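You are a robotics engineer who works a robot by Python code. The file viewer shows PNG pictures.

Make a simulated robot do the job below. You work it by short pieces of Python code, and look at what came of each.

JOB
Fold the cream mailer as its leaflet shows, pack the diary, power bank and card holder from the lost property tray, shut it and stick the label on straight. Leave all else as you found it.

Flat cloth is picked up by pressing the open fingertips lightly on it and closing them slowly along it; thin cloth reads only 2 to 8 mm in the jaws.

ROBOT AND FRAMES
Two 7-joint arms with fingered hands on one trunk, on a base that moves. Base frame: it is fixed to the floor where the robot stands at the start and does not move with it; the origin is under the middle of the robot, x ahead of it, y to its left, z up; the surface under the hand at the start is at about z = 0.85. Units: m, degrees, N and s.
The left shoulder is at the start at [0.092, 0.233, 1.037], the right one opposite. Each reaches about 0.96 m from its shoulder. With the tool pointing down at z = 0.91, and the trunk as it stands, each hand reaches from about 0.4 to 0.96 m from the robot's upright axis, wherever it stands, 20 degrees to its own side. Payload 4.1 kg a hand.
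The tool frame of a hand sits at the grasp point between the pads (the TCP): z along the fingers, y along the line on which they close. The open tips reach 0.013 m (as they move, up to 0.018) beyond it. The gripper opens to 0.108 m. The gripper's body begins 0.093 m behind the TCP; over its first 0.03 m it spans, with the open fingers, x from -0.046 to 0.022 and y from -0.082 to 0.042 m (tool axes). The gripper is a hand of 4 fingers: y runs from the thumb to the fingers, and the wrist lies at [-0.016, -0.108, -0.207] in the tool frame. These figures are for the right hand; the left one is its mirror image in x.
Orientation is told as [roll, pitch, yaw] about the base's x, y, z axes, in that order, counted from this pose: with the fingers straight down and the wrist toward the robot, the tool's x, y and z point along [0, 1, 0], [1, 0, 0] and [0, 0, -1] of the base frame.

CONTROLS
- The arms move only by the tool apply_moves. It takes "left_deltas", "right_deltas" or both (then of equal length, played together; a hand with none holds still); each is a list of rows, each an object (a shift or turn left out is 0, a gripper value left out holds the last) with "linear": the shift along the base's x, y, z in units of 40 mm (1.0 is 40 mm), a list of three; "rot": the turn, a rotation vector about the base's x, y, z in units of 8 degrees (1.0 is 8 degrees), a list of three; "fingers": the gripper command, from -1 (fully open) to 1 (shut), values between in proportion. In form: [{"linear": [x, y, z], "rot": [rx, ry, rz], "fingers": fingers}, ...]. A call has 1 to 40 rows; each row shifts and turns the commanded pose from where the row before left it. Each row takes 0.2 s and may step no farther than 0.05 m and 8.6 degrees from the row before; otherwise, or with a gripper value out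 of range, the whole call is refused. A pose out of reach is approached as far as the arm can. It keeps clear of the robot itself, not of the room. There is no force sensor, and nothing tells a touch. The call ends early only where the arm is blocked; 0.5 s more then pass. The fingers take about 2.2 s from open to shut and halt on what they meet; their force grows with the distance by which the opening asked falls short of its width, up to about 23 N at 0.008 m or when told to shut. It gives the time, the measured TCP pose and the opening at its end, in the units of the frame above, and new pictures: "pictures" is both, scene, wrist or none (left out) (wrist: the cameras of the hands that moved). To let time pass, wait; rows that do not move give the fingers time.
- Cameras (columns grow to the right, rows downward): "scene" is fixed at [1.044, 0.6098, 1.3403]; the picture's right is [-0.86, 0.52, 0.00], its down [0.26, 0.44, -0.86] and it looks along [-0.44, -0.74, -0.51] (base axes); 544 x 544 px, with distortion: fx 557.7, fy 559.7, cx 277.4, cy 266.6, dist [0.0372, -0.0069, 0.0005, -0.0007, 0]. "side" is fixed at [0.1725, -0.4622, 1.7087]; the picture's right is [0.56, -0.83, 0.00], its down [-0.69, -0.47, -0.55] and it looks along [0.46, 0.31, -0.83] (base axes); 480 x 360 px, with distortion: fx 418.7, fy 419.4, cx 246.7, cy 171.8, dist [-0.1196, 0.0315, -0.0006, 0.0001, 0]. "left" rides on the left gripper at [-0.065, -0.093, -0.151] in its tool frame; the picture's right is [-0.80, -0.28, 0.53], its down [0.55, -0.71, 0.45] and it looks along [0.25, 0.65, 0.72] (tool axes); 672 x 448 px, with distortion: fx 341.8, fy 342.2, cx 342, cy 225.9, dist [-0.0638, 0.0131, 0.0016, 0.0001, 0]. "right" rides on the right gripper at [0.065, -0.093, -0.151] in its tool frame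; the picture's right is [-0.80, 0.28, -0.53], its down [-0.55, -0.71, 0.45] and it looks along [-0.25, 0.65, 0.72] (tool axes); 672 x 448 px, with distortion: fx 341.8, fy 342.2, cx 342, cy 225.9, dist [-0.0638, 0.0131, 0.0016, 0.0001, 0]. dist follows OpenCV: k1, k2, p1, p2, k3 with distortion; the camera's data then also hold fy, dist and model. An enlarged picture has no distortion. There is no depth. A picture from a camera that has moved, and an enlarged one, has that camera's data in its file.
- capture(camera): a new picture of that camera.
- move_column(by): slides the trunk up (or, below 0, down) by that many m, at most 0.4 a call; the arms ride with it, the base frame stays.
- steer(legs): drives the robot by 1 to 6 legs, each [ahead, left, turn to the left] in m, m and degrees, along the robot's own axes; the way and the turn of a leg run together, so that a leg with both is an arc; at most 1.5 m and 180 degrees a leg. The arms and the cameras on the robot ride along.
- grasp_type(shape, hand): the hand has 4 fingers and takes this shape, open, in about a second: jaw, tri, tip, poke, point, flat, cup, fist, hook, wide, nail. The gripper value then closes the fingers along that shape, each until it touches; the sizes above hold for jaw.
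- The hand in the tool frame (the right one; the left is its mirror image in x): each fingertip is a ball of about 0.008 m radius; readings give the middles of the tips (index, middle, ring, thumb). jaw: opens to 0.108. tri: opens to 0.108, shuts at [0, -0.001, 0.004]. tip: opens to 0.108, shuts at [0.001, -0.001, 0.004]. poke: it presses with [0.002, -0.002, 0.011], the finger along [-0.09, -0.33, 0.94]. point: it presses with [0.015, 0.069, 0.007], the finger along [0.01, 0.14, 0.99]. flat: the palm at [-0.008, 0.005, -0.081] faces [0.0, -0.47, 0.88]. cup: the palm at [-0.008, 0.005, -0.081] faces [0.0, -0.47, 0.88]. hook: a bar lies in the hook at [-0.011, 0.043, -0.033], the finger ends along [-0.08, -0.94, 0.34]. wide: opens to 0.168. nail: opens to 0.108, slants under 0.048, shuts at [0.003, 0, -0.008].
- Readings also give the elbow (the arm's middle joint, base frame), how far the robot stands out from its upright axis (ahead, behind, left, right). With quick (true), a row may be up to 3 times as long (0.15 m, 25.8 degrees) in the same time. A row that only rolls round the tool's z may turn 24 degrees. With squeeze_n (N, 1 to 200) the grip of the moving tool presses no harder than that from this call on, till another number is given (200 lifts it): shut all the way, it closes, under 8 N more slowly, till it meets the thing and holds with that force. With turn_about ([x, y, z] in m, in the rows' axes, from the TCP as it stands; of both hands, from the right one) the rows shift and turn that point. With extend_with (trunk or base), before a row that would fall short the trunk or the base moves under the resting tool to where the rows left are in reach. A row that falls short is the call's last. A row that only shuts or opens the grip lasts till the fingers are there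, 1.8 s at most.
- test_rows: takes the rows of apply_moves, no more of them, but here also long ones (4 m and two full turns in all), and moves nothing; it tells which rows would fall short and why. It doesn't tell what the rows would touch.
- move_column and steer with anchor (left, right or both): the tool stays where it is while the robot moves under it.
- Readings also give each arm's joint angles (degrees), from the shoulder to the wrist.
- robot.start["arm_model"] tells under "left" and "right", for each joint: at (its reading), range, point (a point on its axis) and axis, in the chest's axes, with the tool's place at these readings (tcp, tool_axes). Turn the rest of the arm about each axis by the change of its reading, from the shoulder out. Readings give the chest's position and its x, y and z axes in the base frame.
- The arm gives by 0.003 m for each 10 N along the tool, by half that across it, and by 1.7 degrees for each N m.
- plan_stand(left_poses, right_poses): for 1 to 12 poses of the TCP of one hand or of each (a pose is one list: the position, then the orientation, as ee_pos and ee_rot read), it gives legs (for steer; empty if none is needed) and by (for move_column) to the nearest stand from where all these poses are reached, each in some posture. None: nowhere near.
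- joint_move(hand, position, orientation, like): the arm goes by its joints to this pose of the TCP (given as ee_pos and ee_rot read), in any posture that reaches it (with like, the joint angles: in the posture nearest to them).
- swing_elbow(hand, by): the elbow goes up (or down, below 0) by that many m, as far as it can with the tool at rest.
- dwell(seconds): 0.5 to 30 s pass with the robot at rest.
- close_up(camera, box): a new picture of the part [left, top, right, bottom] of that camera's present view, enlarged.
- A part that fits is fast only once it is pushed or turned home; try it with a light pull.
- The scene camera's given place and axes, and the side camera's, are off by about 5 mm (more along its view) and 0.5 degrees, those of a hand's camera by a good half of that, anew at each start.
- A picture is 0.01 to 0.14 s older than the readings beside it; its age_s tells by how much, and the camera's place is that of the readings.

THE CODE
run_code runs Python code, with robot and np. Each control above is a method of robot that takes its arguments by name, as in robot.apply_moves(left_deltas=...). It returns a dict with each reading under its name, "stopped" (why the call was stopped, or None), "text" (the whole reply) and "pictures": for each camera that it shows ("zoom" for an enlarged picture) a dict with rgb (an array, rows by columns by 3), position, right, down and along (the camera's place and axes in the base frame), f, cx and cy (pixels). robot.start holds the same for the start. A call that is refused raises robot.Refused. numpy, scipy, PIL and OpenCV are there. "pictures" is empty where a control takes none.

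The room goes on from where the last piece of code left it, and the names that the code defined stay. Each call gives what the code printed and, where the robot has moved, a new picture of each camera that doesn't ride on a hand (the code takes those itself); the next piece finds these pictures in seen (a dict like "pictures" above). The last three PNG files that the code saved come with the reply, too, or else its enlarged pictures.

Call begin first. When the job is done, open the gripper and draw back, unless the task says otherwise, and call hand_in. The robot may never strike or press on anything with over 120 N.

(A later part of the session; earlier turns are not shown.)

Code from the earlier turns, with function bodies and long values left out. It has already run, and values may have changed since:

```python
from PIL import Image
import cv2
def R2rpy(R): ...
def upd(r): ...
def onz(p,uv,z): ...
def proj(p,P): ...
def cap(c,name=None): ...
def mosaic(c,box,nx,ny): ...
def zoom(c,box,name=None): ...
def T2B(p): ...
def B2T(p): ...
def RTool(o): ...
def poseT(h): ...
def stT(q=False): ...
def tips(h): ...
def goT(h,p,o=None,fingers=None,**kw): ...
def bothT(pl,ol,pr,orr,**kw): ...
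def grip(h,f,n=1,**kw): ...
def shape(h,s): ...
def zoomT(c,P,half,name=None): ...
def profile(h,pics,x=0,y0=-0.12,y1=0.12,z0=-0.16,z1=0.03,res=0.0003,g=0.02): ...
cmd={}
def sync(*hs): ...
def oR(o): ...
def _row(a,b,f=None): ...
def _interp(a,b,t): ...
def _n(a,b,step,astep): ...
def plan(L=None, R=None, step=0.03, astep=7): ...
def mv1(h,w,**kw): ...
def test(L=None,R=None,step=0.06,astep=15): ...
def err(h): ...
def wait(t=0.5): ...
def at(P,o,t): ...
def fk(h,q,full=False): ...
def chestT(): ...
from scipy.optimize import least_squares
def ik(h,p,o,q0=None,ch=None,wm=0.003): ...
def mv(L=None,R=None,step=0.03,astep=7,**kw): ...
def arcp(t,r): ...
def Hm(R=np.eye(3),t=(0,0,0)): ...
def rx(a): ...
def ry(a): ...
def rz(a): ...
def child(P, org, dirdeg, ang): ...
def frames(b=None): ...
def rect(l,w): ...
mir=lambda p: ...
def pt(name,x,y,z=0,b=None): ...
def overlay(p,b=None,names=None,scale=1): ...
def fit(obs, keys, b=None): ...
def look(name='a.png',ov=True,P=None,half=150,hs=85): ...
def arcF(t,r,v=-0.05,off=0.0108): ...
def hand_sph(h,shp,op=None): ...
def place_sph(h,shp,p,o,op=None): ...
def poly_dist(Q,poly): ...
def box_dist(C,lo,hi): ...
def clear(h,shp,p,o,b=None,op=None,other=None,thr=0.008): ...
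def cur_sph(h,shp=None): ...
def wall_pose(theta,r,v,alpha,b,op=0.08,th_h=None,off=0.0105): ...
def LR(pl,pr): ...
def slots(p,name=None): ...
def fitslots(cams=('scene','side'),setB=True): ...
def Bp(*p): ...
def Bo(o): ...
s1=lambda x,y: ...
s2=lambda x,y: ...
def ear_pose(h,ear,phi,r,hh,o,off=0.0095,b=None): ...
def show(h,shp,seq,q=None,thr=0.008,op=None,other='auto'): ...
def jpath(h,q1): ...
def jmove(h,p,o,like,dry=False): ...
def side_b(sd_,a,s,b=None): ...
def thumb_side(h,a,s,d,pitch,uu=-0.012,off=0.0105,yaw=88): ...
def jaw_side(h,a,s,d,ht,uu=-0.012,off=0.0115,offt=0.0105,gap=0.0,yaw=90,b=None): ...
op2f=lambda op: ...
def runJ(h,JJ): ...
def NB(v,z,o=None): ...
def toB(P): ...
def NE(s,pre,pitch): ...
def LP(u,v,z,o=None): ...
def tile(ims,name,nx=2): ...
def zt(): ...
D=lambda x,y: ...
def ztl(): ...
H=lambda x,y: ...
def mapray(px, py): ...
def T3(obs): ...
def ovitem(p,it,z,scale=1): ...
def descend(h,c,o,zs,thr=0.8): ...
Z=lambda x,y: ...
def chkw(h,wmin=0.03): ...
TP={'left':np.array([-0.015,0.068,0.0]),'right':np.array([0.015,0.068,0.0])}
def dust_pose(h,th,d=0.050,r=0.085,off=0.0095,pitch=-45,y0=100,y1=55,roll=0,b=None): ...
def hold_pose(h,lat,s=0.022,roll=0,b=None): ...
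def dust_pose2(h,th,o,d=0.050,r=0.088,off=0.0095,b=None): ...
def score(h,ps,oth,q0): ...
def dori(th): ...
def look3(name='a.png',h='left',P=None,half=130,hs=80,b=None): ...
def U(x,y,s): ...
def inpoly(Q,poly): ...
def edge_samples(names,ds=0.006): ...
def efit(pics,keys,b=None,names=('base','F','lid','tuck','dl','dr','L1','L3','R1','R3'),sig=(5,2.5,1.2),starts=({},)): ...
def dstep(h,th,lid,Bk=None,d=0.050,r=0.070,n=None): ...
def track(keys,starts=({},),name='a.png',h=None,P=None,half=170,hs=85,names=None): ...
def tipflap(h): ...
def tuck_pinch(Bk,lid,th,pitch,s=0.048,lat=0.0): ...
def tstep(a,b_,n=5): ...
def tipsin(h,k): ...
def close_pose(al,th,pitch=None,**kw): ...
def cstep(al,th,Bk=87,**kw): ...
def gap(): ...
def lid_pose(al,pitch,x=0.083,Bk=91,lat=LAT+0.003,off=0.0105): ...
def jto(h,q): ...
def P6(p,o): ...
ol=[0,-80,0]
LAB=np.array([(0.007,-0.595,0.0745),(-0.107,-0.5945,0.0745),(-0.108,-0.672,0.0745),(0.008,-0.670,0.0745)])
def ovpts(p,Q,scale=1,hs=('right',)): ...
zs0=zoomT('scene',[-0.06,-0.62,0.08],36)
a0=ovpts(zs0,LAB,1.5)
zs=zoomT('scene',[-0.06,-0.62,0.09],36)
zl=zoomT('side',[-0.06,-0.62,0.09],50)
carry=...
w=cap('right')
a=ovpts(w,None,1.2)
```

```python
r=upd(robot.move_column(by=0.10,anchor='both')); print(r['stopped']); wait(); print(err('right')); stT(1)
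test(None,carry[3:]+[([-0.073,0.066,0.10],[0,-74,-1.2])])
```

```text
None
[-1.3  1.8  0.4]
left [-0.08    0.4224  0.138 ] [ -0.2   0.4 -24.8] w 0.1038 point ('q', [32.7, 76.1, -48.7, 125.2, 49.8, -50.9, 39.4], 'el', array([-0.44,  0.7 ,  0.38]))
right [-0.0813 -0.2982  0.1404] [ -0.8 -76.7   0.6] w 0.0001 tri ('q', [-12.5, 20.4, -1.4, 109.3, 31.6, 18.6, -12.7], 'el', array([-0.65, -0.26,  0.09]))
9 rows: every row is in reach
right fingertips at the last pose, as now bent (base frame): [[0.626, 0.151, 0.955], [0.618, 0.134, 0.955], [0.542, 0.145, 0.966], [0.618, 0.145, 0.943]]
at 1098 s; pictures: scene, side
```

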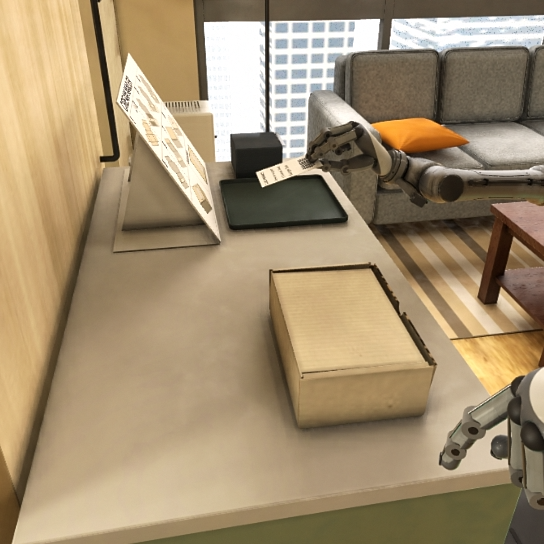

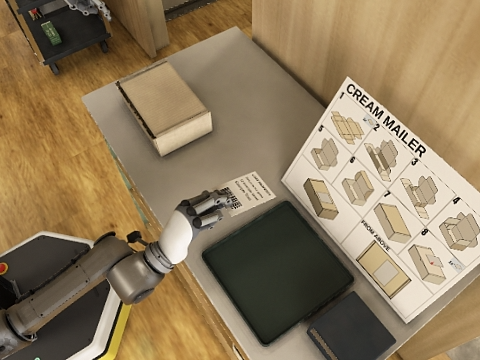

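```python
r=upd(robot.swing_elbow(hand='right',by=0.06)); print(r['stopped']); wait(); print(err('right')); stT(1)
test(None,carry[3:]+[([-0.073,0.066,0.10],[0,-74,-1.2])])
mv(R=carry[3:4],step=0.015,astep=3); wait(); stT(1)
test(None,carry[4:]+[([-0.073,0.066,0.10],[0,-74,-1.2])])
```

```text
None
[-1.3  1.7  0.2]
left [-0.08    0.4221  0.1382] [ -0.2   0.4 -24.8] w 0.1038 point ('q', [32.5, 75.9, -48.8, 125.0, 49.5, -50.7, 39.4], 'el', array([-0.44,  0.7 ,  0.38]))
right [-0.0813 -0.2983  0.1402] [ -0.7 -76.9   0.5] w 0.0001 tri ('q', [-12.1, 40.6, -14.4, 113.9, 73.8, 33.2, -43.5], 'el', array([-0.64, -0.37,  0.16]))
9 rows: every row is in reach
right fingertips at the last pose, as now bent (base frame): [[0.626, 0.151, 0.955], [0.618, 0.134, 0.955], [0.542, 0.145, 0.966], [0.618, 0.145, 0.943]]
left [-0.0799  0.4228  0.1381] [ -0.2   0.4 -24.8] w 0.1038 point ('q', [32.6, 76.0, -48.8, 125.0, 49.6, -50.8, 39.4], 'el', array([-0.43,  0.7 ,  0.38]))
right [-0.0696 -0.1486  0.1403] [ -1.3 -75.9   1. ] w 0.0001 tri ('q', [-9.3, 23.3, -18.4, 121.1, 84.1, 25.1, -72.7], 'el', array([-0.63, -0.27,  0.1 ]))
6 rows: every row is in reach
right fingertips at the last pose, as now bent (base frame): [[0.626, 0.151, 0.955], [0.619, 0.133, 0.955], [0.543, 0.145, 0.967], [0.618, 0.144, 0.943]]
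at 1103 s; pictures: scene, side
```

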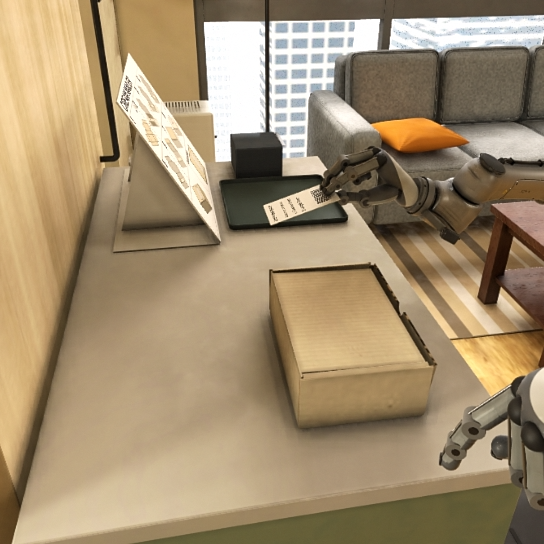

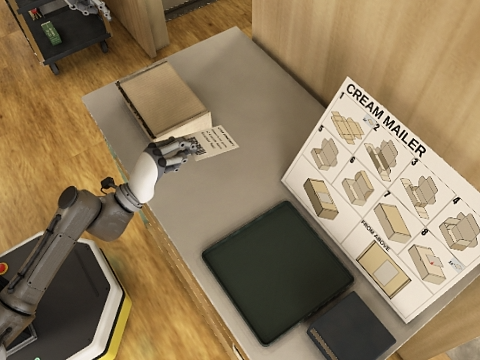

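```python
mv(R=carry[4:],step=0.012,astep=3); wait(); stT(1)
zs=zoomT('scene',[-0.02,0.066,0.10],85); zl=zoomT('side',[-0.02,0.066,0.10],48)
Image.fromarray(cv2.resize(zs['rgb'],None,fx=2.5,fy=2.5,interpolation=cv2.INTER_CUBIC)).save('a.png')
Image.fromarray(cv2.resize(zl['rgb'],None,fx=3,fy=3,interpolation=cv2.INTER_CUBIC)).save('b.png')
```

```text
left [-0.0796  0.4226  0.1387] [ -0.3   0.4 -24.8] w 0.1038 point ('q', [32.6, 75.9, -48.8, 125.1, 49.5, -50.9, 39.5], 'el', array([-0.43,  0.7 ,  0.38]))
right [-0.0735  0.0681  0.1402] [ -0.8 -73.9  -0.3] w 0.0001 tri ('q', [3.2, 12.3, -44.2, 116.3, 90.7, 46.8, -97.5], 'el', array([-0.54, -0.19,  0.08]))
at 1108 s; pictures: scene, side, a.png, b.png
```

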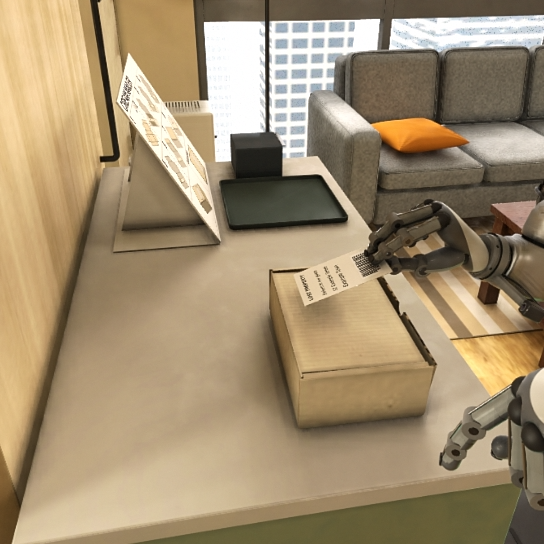

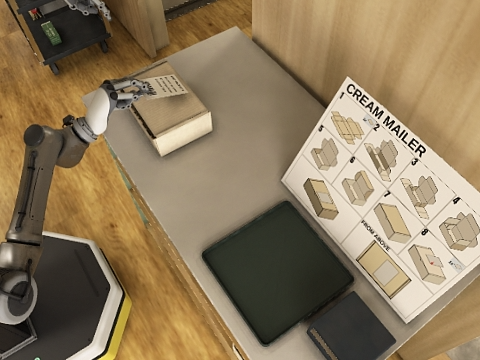

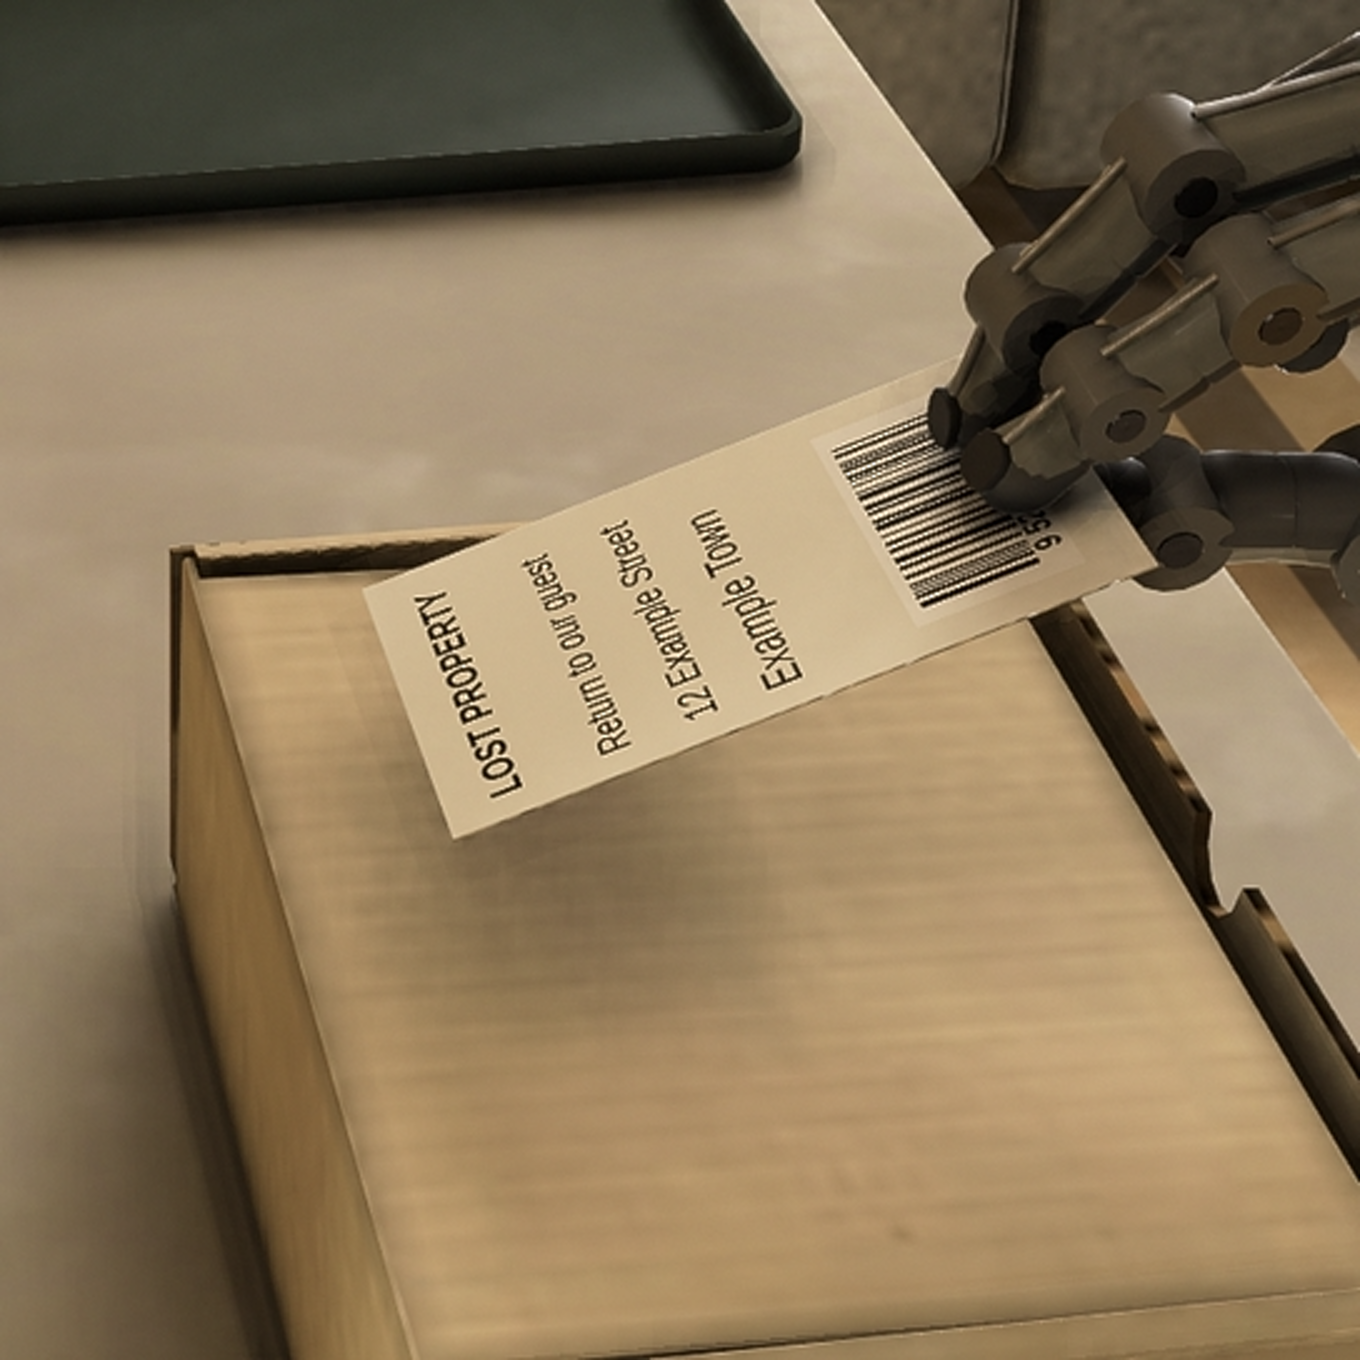

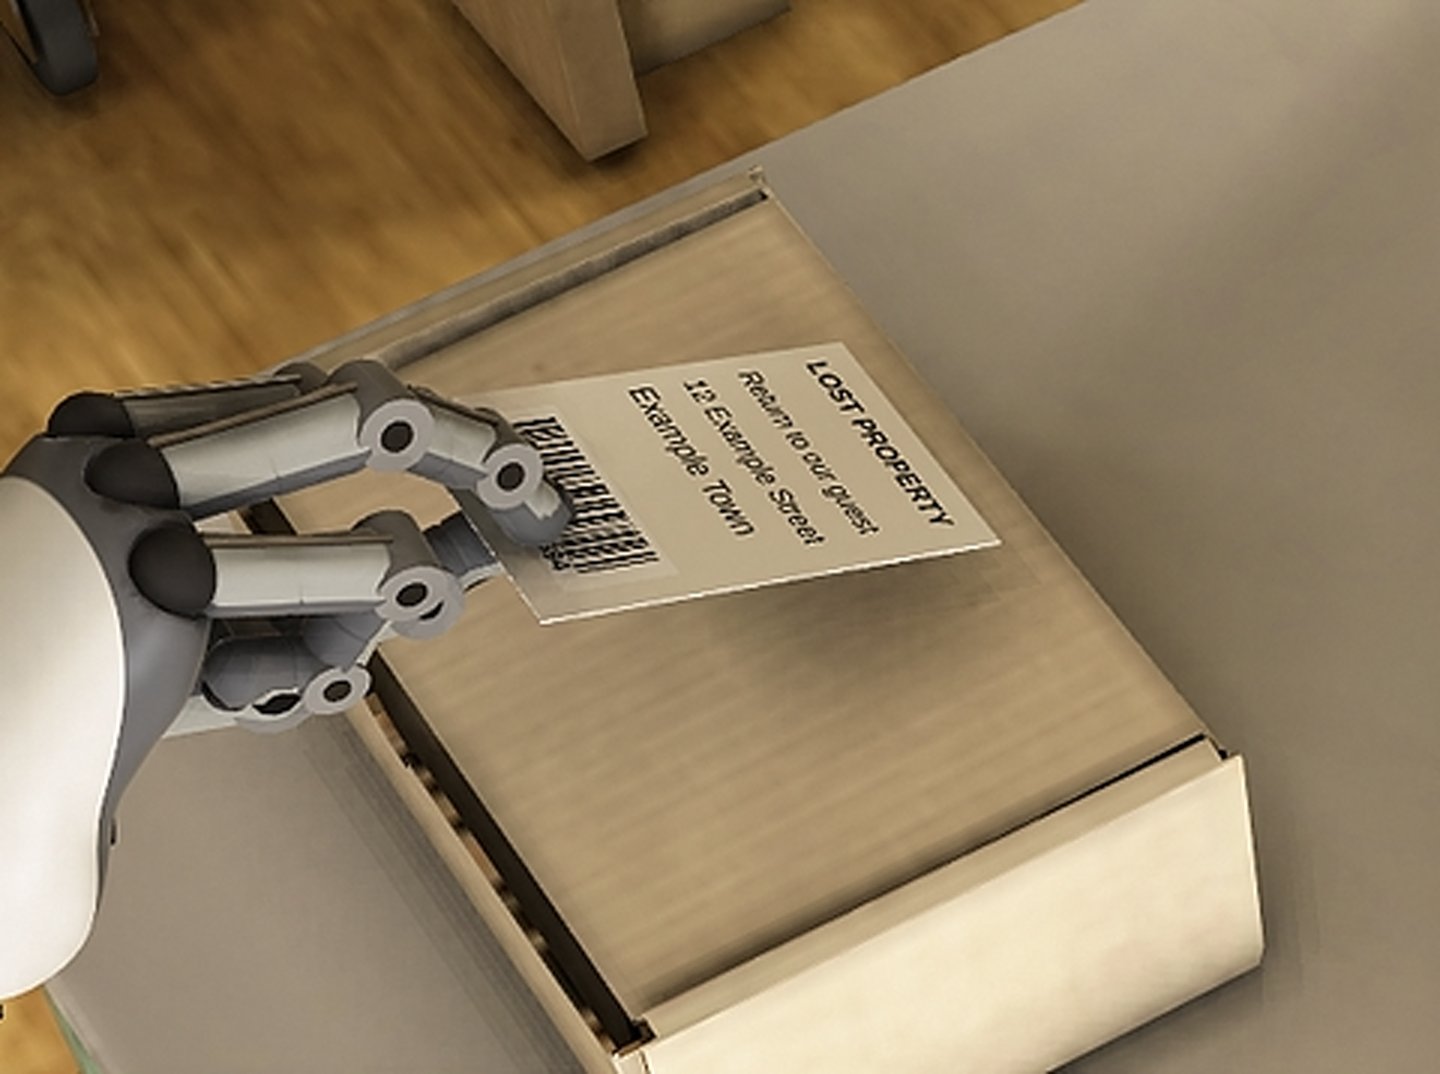

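```python
LD=np.array([0.058,0.0382])
def lab_fit(obs,x0=None,dims=False):
    x0=np.array([-0.02,0.066,0.125,0,17,0.] if x0 is None else x0,float)
    def P(x,sx,sy):
        d=LD if not dims else x[6:8]
        return x[:3]+rz(x[5])@ry(x[4])@rx(x[3])@np.array([sx*d[0],sy*d[1],0])
    f=lambda x:np.concatenate([proj(p,T2B(P(x,sx,sy)))[0]-uv for p,uv,sx,sy in obs])
    s=least_squares(f,np.r_[x0,LD] if dims else x0,x_scale=[.001]*3+[1]*3+([.001]*2 if dims else []))
    print('label',s.x[:3].round(4),'rpy',s.x[3:6].round(2),s.x[6:].round(4),'res',s.fun.round(1)); return s.x
obs=[(zs,U(454,838,2.5),1,1),(zs,U(362,588,2.5),1,-1),(zs,U(1159,566,2.5),-1,1),(zl,U(838,342,3),1,1),(zl,U(1000,543,3),1,-1),(zl,U(541,621,3),-1,-1)]
x=lab_fit(obs); lab_fit(obs,dims=True); lab_fit(obs[:3]); lab_fit(obs[3:])
# lid edges on the plane z
def onT(p,uv,z): return B2T(onz(p,uv,z+0.85))
for z in (0.073,0.076):
    a=onT(zs,U(199,574,2.5),z);b_=onT(zs,U(413,1355,2.5),z);print('scene back edge',a.round(4),b_.round(4),np.degrees(np.arctan2(-(b_-a)[0],(b_-a)[1])).round(2))
    a=onT(zs,U(1035,625,2.5),z-0.003);b_=onT(zs,U(1358,1175,2.5),z-0.003);print('scene front edge',a.round(4),b_.round(4),np.degrees(np.arctan2(-(b_-a)[0],(b_-a)[1])).round(2))
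    a=onT(zl,U(1207,735,3),z);b_=onT(zl,U(770,196,3),z);print('side back edge',a.round(4),b_.round(4),np.degrees(np.arctan2(-(b_-a)[0],(b_-a)[1])).round(2))
    a=onT(zl,U(637,1017,3),z-0.003);b_=onT(zl,U(380,655,3),z-0.003);print('side front edge',a.round(4),b_.round(4),np.degrees(np.arctan2(-(b_-a)[0],(b_-a)[1])).round(2))
print(pt('lid',0,0.107),pt('lid',0,-0.107),pt('lid',0.146,-0.107))
```

```text
label [-0.0258  0.0701  0.1227] rpy [ 0.52 19.37 -0.57] [] res [-2.1  1.3 -3.3 -0.1  1.5 -1.6 -1.1  1.2 -1.1 -0.1 -3.6  1.6]
label [-0.0254  0.0704  0.1228] rpy [ 0.85 19.39 -0.63] [0.057  0.0385] res [-0.6  0.7 -1.6 -0.7 -1.4 -0.5 -2.2  0.3 -2.   0.1 -1.9  1.2]
label [-0.0289  0.062   0.1172] rpy [ 0.54 19.19 -0.82] [] res [-0. -0. -0.  0.  0. -0.]
label [-0.0224  0.0746  0.1183] rpy [ 1.93 20.33 -0.04] [] res [0. 0. 0. 0. 0. 0.]
scene back edge [ 0.0447 -0.0268  0.073 ] [0.0515 0.1867 0.073 ] -1.84
scene front edge [-0.1     0.0124  0.07  ] [-0.0959  0.1693  0.07  ] -1.47
side back edge [ 0.0491 -0.0213  0.073 ] [0.0548 0.1951 0.073 ] -1.5
side front edge [-0.0966 -0.017   0.07  ] [-0.0948  0.1132  0.07  ] -0.8
scene back edge [ 0.0455 -0.0219  0.076 ] [0.0523 0.1901 0.076 ] -1.84
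scene front edge [-0.0981  0.017   0.073 ] [-0.0941  0.1728  0.073 ] -1.47
side back edge [ 0.0479 -0.0238  0.076 ] [0.0536 0.1918 0.076 ] -1.5
side front edge [-0.0973 -0.0194  0.073 ] [-0.0954  0.1102  0.073 ] -0.8
[0.0525 0.1919 0.0749] [ 0.0475 -0.0221  0.0749] [-0.0985 -0.0186  0.0726]
at 1108 s; pictures: none, as the robot has not moved
```

```python
YAWB=-1.4
CT=np.array([-0.0235,0.0665]); FAR=np.r_[CT+(rz(YAWB)@[0.058,0,0])[:2],0.0762]
def lab_target(x,pitch,lift):
    # rigid move of the hand that takes label pose x to the wanted one
    Rl=rz(x[5])@ry(x[4])@rx(x[3]); far=x[:3]+Rl@[LD[0],0,0]
    Rw=rz(YAWB)@ry(pitch); D=Rw@Rl.T; p,R=cmd['right']
    return FAR+[0,0,lift]+D@(p-far), D@R
p,R=lab_target(x,17.5,0.005); print(p,R2rpy(R))
print(clear('right','jaw',p-[0,0,0.005],R,op=0.002,thr=0.02))
mv(R=[(p+[0,0,0.012],R)],step=0.006,astep=1.5); mv(R=[(p,R)],step=0.004); wait(); stT(0)
zs=zoomT('scene',[-0.02,0.066,0.09],85); zl=zoomT('side',[-0.02,0.066,0.09],48)
def labQ(c,rpy): return np.array([[sx*LD[0],sy*LD[1],0] for sx,sy in((1,1),(1,-1),(-1,-1),(-1,1))])@(rz(rpy[2])@ry(rpy[1])@rx(rpy[0])).T+c
cexp=FAR+[0,0,0.005]-rz(YAWB)@ry(17.5)@[LD[0],0,0]
Image.fromarray(ovpts(zs,labQ(cexp,[0,17.5,YAWB]),2.5,())).save('a.png'); Image.fromarray(ovpts(zl,labQ(cexp,[0,17.5,YAWB]),3,())).save('b.png')
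```

```text
[-0.0686  0.0631  0.1145] [ -1.9375 -75.8633   0.0055]
{'F:t1': 10, 'lid:t1': 12, 'tuck:t1': 12, 'lid:t2': 13, 'tuck:t2': 14, 'lid:tT': 16, 'F:t2': 17}
left [-0.0797  0.4225  0.1387] [ -0.2   0.4 -24.8] w 0.1038 point 
right [-0.0691  0.0642  0.1145] [ -2.5 -75.7   0.4] w 0.0001 tri
at 1111 s; pictures: scene, side, a.png, b.png
```

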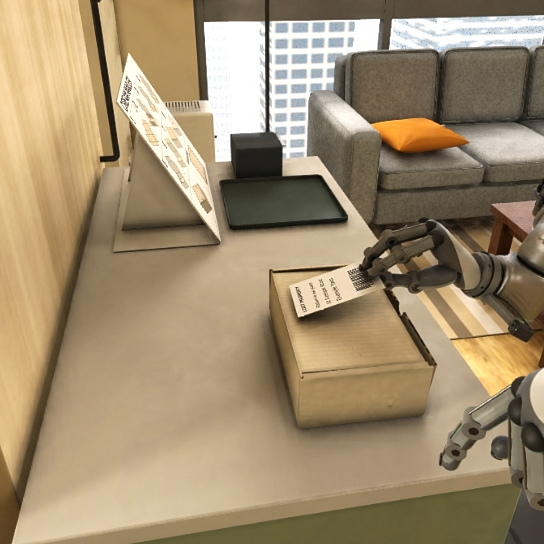

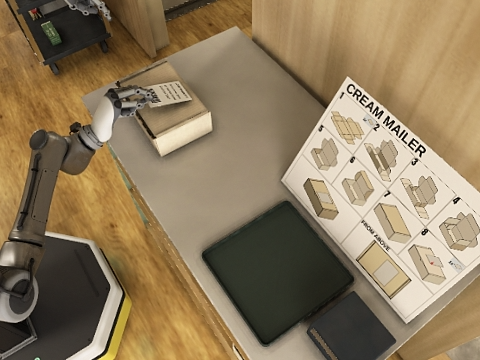

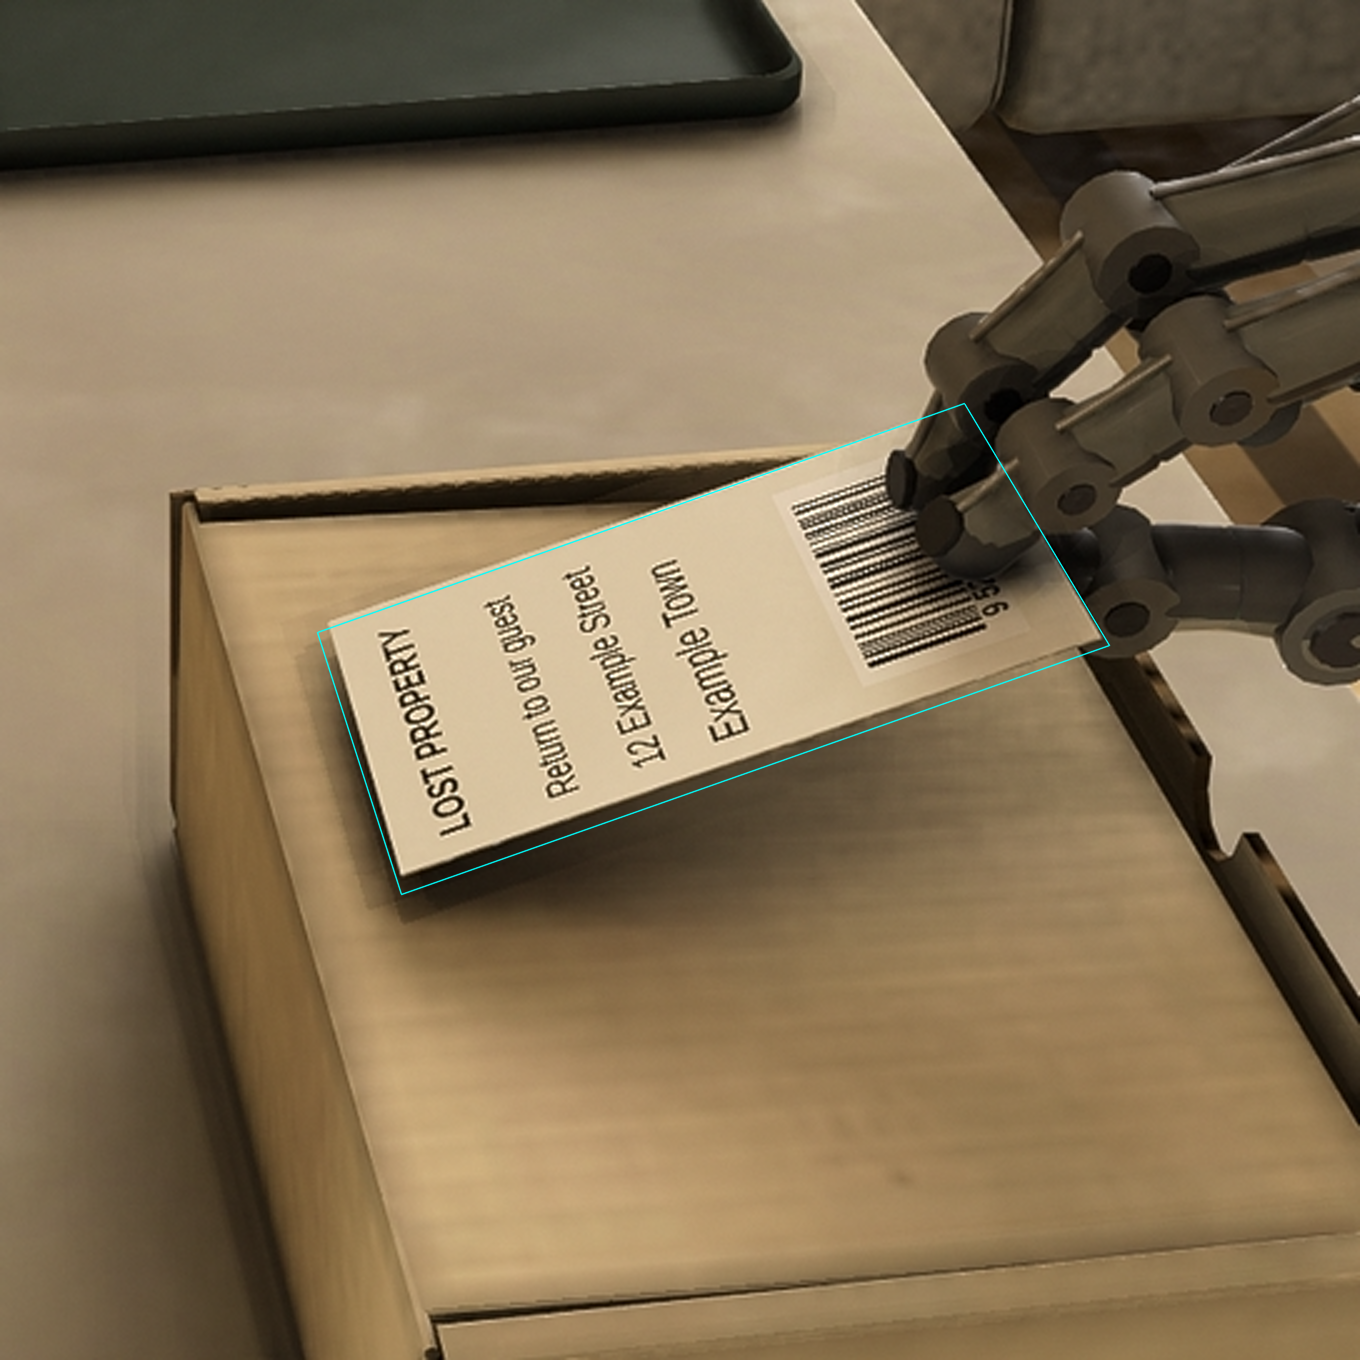

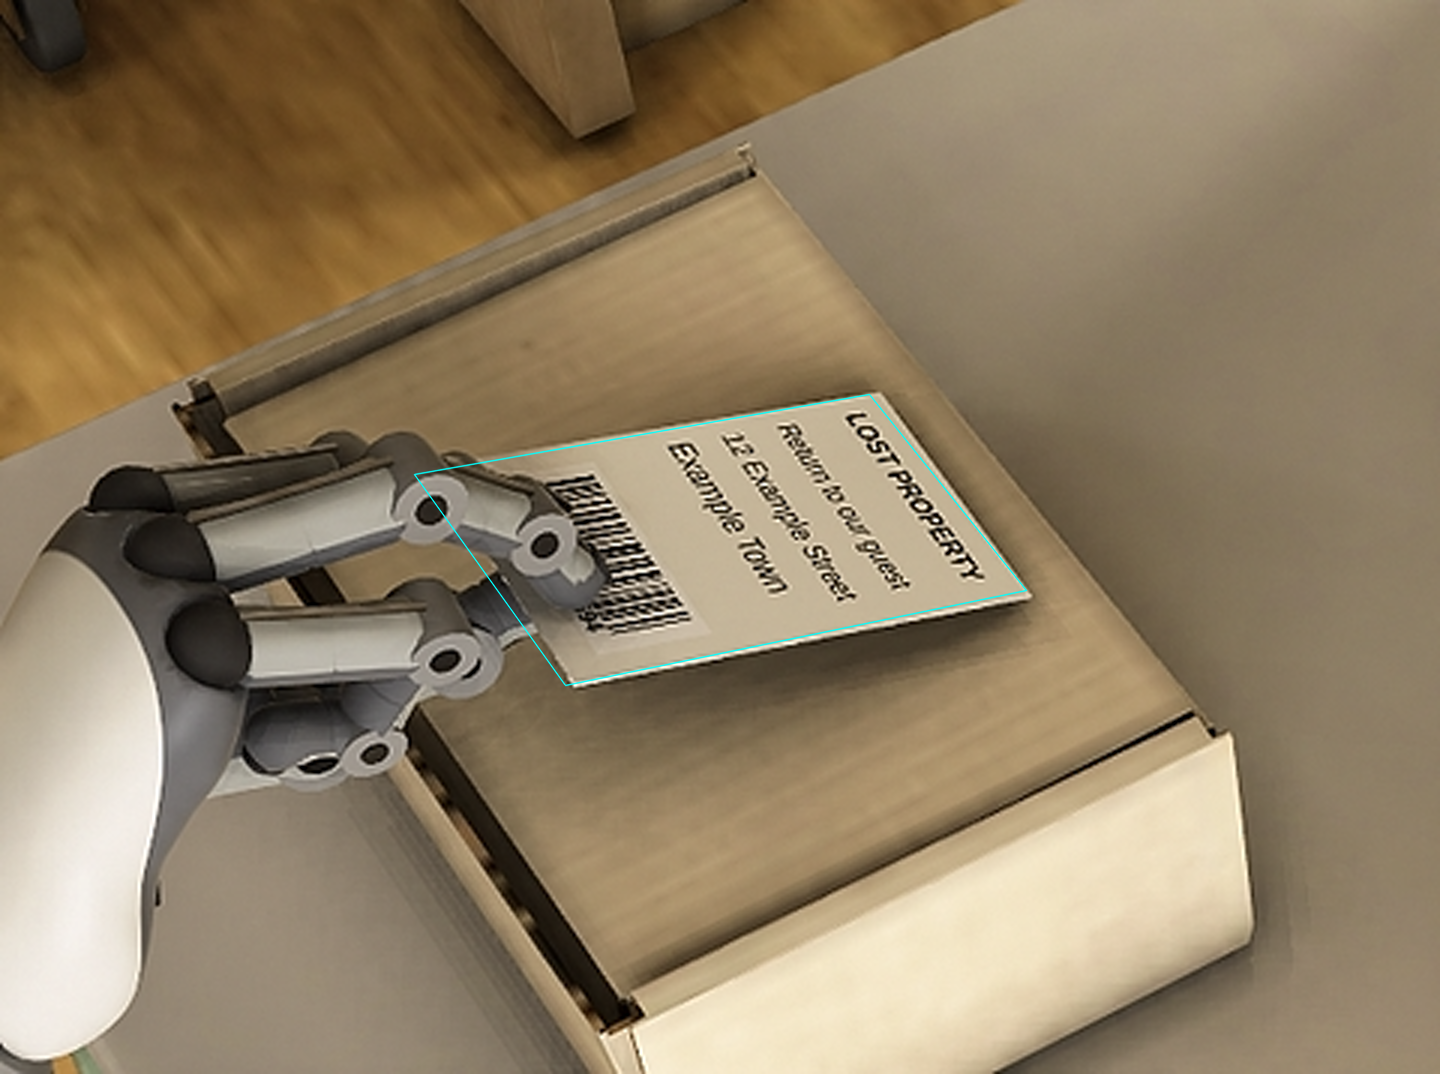

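```python
LD=np.array([0.0572,0.0382])
obs=[(zs,U(402,874,2.5),1,1),(zs,U(328,622,2.5),1,-1),(zs,U(1103,636,2.5),-1,1),(zl,U(878,393,3),1,1),(zl,U(1031,594,3),1,-1),(zl,U(574,682,3),-1,-1)]
x=lab_fit(obs); lab_fit(obs[:3]); lab_fit(obs[3:])
Rl=rz(x[5])@ry(x[4])@rx(x[3]); print('far',(x[:3]+Rl@[LD[0],0,0]).round(4),FAR.round(4))
def ang(p,a,b_,s,z):
    A=onT(p,U(*a,s),z);B_=onT(p,U(*b_,s),z); d=B_-A
    return np.degrees(np.arctan2(-d[0],d[1])).round(2) if abs(d[1])>abs(d[0]) else np.degrees(np.arctan2(d[1],d[0])).round(2), A[:2].round(4),B_[:2].round(4)
print('scene hinge',ang(zs,(195,522),(420,1316),2.5,0.075),'label',ang(zs,(328,622),(402,874),2.5,0.082))
print('scene R spine',ang(zs,(800,446),(200,490),2.5,0.077),'L spine',ang(zs,(1358,1234),(440,1323),2.5,0.077))
print('side hinge',ang(zl,(1200,712),(760,172),3,0.075),'label',ang(zl,(1031,594),(878,393),3,0.082))
print('side R outer',ang(zl,(640,1022),(1230,738),3,0.076),'base',ang(zl,(1000,1072),(1250,938),3,0.0))
```

```text
label [-0.0209  0.0649  0.0998] rpy [ 0.74 17.53 -2.01] [] res [-0.7  0.8 -2.  -0.7 -1.5 -0.5 -2.3  0.3 -2.   0.3 -2.3  1.3]
label [-0.0214  0.0655  0.0998] rpy [ 1.39 17.34 -2.27] [] res [ 0. -0.  0. -0. -0. -0.]
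label [-0.0189  0.0656  0.0987] rpy [ 0.71 17.78 -2.19] [] res [-0.  0.  0. -0.  0.  0.]
far [0.0336 0.063  0.0825] [0.0345 0.0651 0.0762]
scene hinge (np.float64(-1.52), array([ 0.0461, -0.0223]), array([0.0518, 0.1925])) label (np.float64(-2.34), array([0.0315, 0.0255]), array([0.0345, 0.0993]))
scene R spine (np.float64(-2.14), array([-0.0673, -0.0258]), array([ 0.0439, -0.0299])) L spine (np.float64(-2.15), array([-0.0816,  0.2016]), array([0.05  , 0.1966]))
side hinge (np.float64(-1.4), array([ 0.0491, -0.0232]), array([0.0544, 0.193 ])) label (np.float64(-2.64), array([0.0334, 0.0244]), array([0.037 , 0.1015]))
side R outer (np.float64(-1.68), array([-0.0989, -0.0302]), array([ 0.0501, -0.0346])) base (np.float64(0.37), array([-0.0191, -0.0317]), array([ 0.0513, -0.0313]))
at 1111 s; pictures: none, as the robot has not moved
```

```python
YAWB=-1.6; x[5]=-2.2; x[3]=0.9
p,R=lab_target(x,17.5,0.004)
mv(R=[(p,R)],step=0.003,astep=1); wait()
mv(R=[(p-[0,0,0.0055],R)],step=0.002); wait(); print(err('right'))
zs=zoomT('scene',[-0.02,0.066,0.09],85); zl=zoomT('side',[-0.02,0.066,0.09],48)
cexp=FAR-rz(YAWB)@ry(17)@[LD[0],0,0]
Image.fromarray(ovpts(zs,labQ(cexp,[0,17,YAWB]),2.5,())).save('a.png'); Image.fromarray(ovpts(zl,labQ(cexp,[0,17,YAWB]),3,())).save('b.png')
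oth=place_sph('right','jaw',*cmd['right'],0.002)
PT=np.array([0.0215,0.0655,0.088])
for o_ in ([0,-15,-70],[-10,-15,-60],[0,-15,-85],[0,-25,-70]):
    pp=at(PT,oR(o_),TP['left']); print(o_,ik('left',pp,oR(o_))[1:],clear('left','point',pp,oR(o_),other=oth,thr=0.03))
```

```text
[-0.5  2.3  1.6]
[0, -15, -70] (np.float64(2.2773908301286537e-06), np.float64(51.091671218644606)) {'lid:iT': 4, 'lid:i2': 8, 'lid:m2': 20, 'lid:t2': 21, 'Bk:iT': 22, 'lid:m1': 22, 'lid:tT': 23, 'Bk:i2': 24, 'lid:t1': 24, 'lid:r2': 25, 'lid:i1': 26, 'lid:r1': 26, 'Bk:r1': 29, 'Bk:r2': 30}
[-10, -15, -60] (np.float64(2.0347998067692973e-05), np.float64(50.227244945319484)) {'lid:iT': 4, 'lid:i2': 8, 'lid:m2': 16, 'lid:m1': 17, 'lid:r2': 18, 'lid:r1': 19, 'lid:t2': 20, 'Bk:iT': 22, 'lid:tT': 22, 'lid:t1': 23, 'Bk:i2': 24, 'Bk:r1': 24, 'lid:i1': 26, 'Bk:r2': 28, 'Bk:m1': 30, 'lid:mT': 30}
[0, -15, -85] (np.float64(3.3350984996485476e-05), np.float64(53.65911104666324)) {'lid:iT': 4, 'lid:i2': 8, 'lid:m2': 20, 'lid:m1': 21, 'lid:t2': 21, 'Bk:m2': 22, 'Bk:iT': 22, 'lid:tT': 22, 'Bk:i2': 24, 'Bk:m1': 24, 'lid:t1': 24, 'Bk:r2': 26, 'lid:i1': 26, 'lid:r2': 26, 'Bk:r1': 27, 'lid:r1': 27}
[0, -25, -70] (np.float64(6.667769603976953e-06), np.float64(52.88688616149298)) {'lid:iT': 4, 'lid:m2': 7, 'lid:i2': 8, 'lid:m1': 10, 'lid:t2': 11, 'lid:t1': 12, 'lid:r2': 12, 'lid:r1': 14, 'lid:tT': 16, 'Bk:r1': 19, 'Bk:r2': 19, 'lid:mT': 20, 'Bk:iT': 22, 'lid:t0': 22, 'Bk:i2': 24, 'lid:i1': 24, 'lid:rT': 25, 'Bk:m1': 26, 'Bk:m2': 27}
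at 1114 s; pictures: scene, side, a.png, b.png
```

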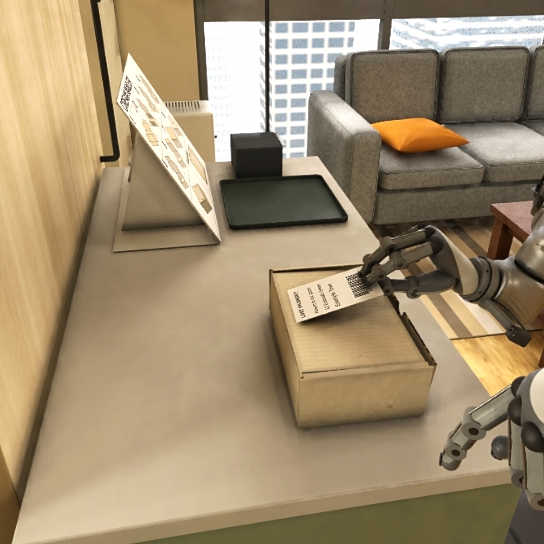

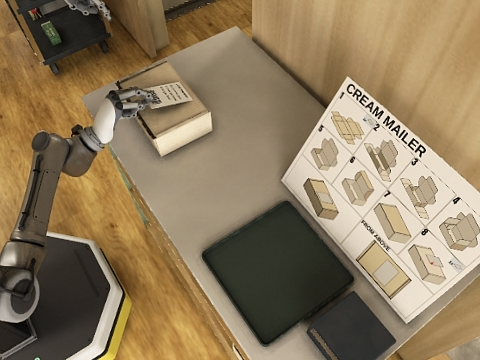

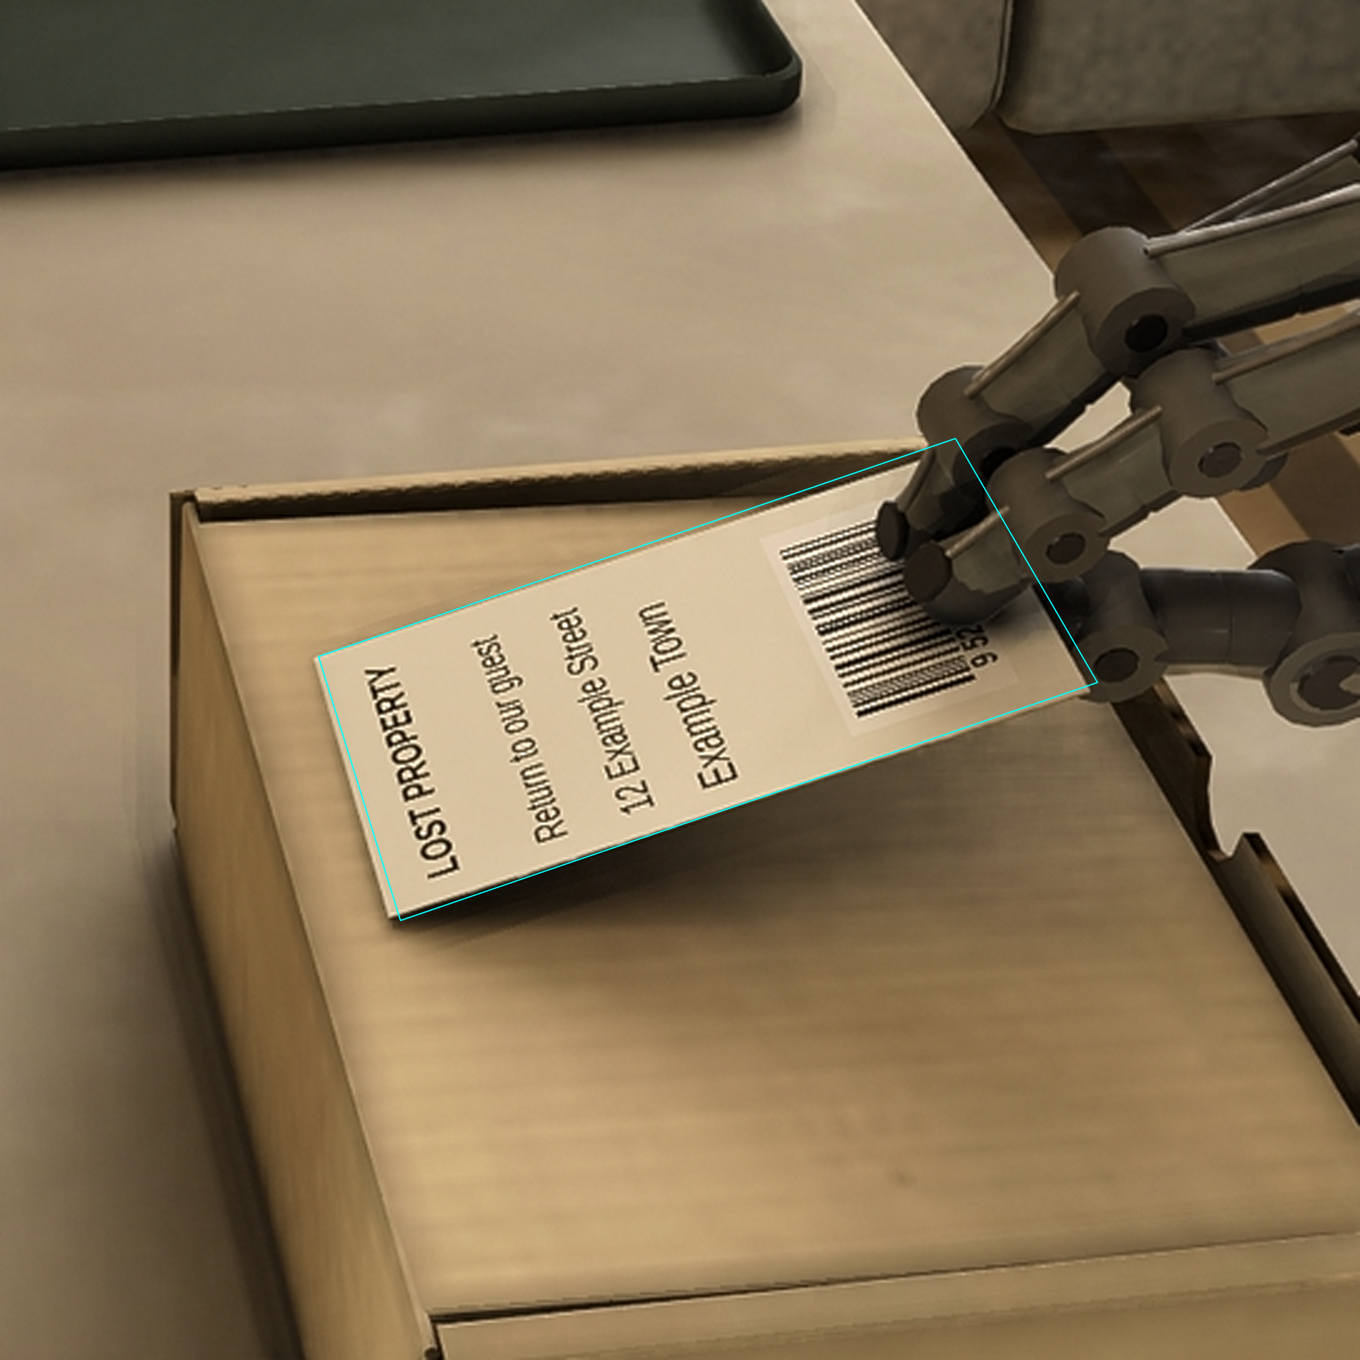

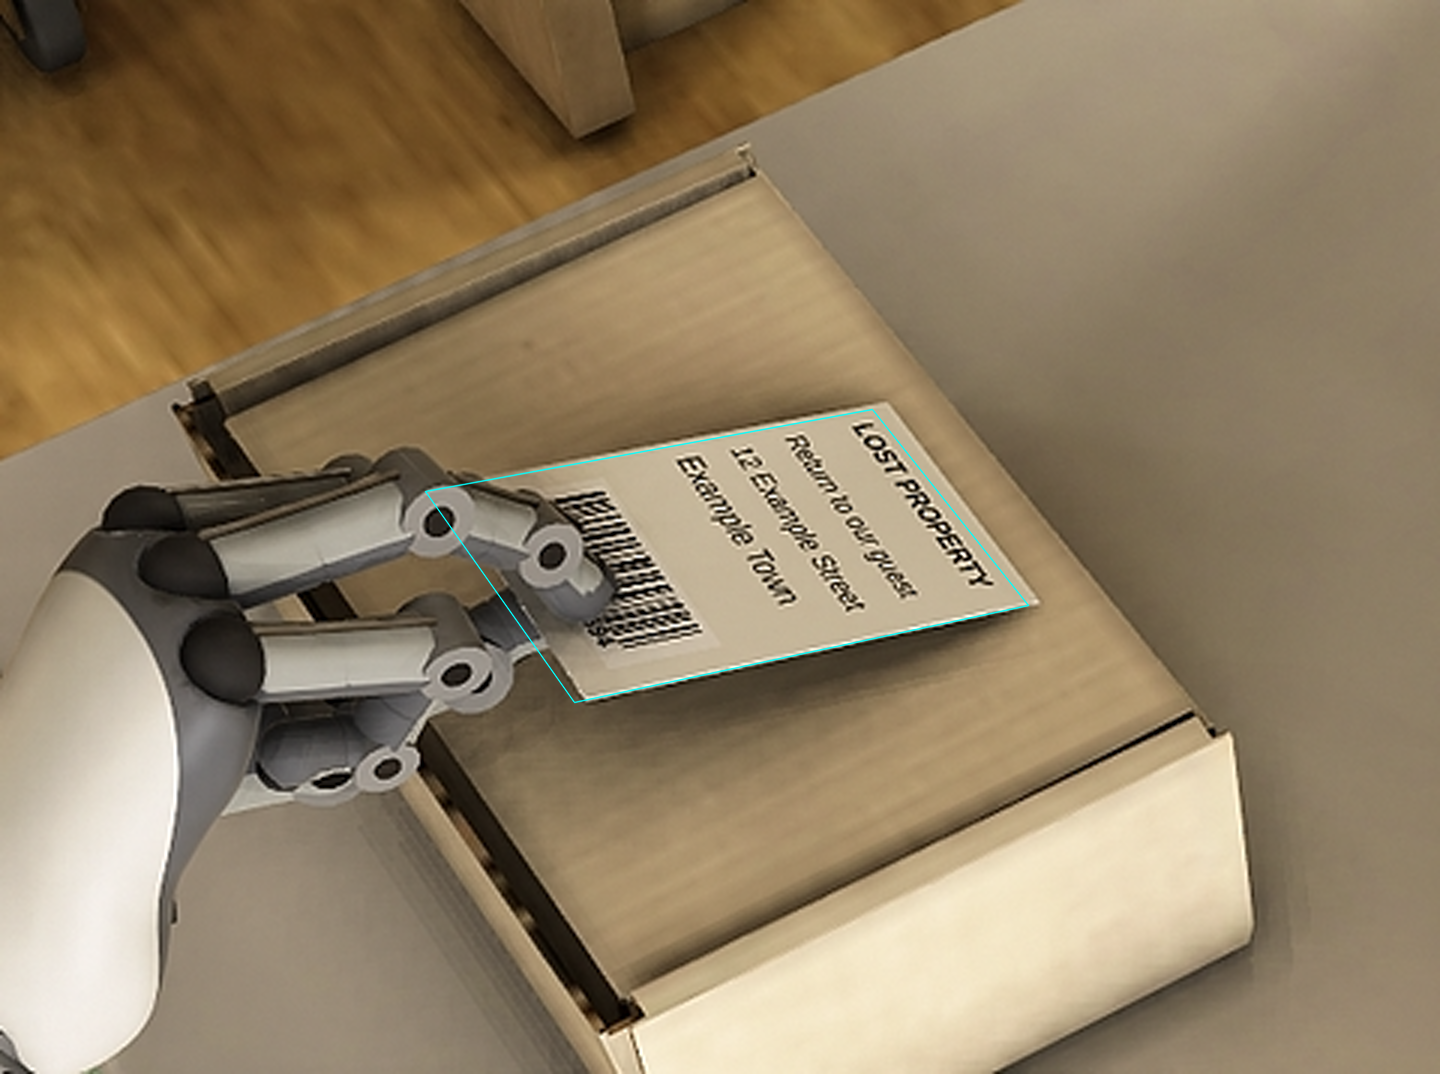

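```python
p,R=cmd['right']
mv(R=[(p+[-0.0018,0,0.0],R),(p+[-0.0022,0,-0.0025],R)],step=0.002); wait()
zs=zoomT('scene',[-0.02,0.066,0.09],85); zl=zoomT('side',[-0.02,0.066,0.09],48); a0=ovpts(zs,labQ(cexp,[0,17,YAWB]),1.7,())
oL=[0,-12,-70]; PT=np.array([0.0205,0.0655,0.088])
pl=at(PT,oR(oL),TP['left'])
pathL=[([-0.05,0.33,0.17],[0,-5,-45]),(pl+[0,0.04,0.05],oL),(pl+[0,0,0.018],oL)]
test(pathL)
mv(L=pathL[:2],step=0.03); mv(L=pathL[2:],step=0.01); wait(); print(err('left'),tips('left')[0])
zl=zoomT('side',[-0.01,0.066,0.09],48); w=cap('left')
tile([a0,ovpts(zl,labQ(cexp,[0,17,YAWB]),2,('left',)),ovpts(w,labQ(cexp,[0,17,YAWB]),1.4,('left',))],'a.png',2)
```

```text
6 rows: every row is in reach
left fingertips at the last pose, as now bent (base frame): [[0.705, 0.111, 0.954], [0.732, 0.197, 0.998], [0.748, 0.2, 1.005], [0.709, 0.149, 0.976]]
[ 0.3  0.8 -1.8] [0.0207 0.0685 0.1042]
at 1121 s; pictures: scene, side, a.png
```

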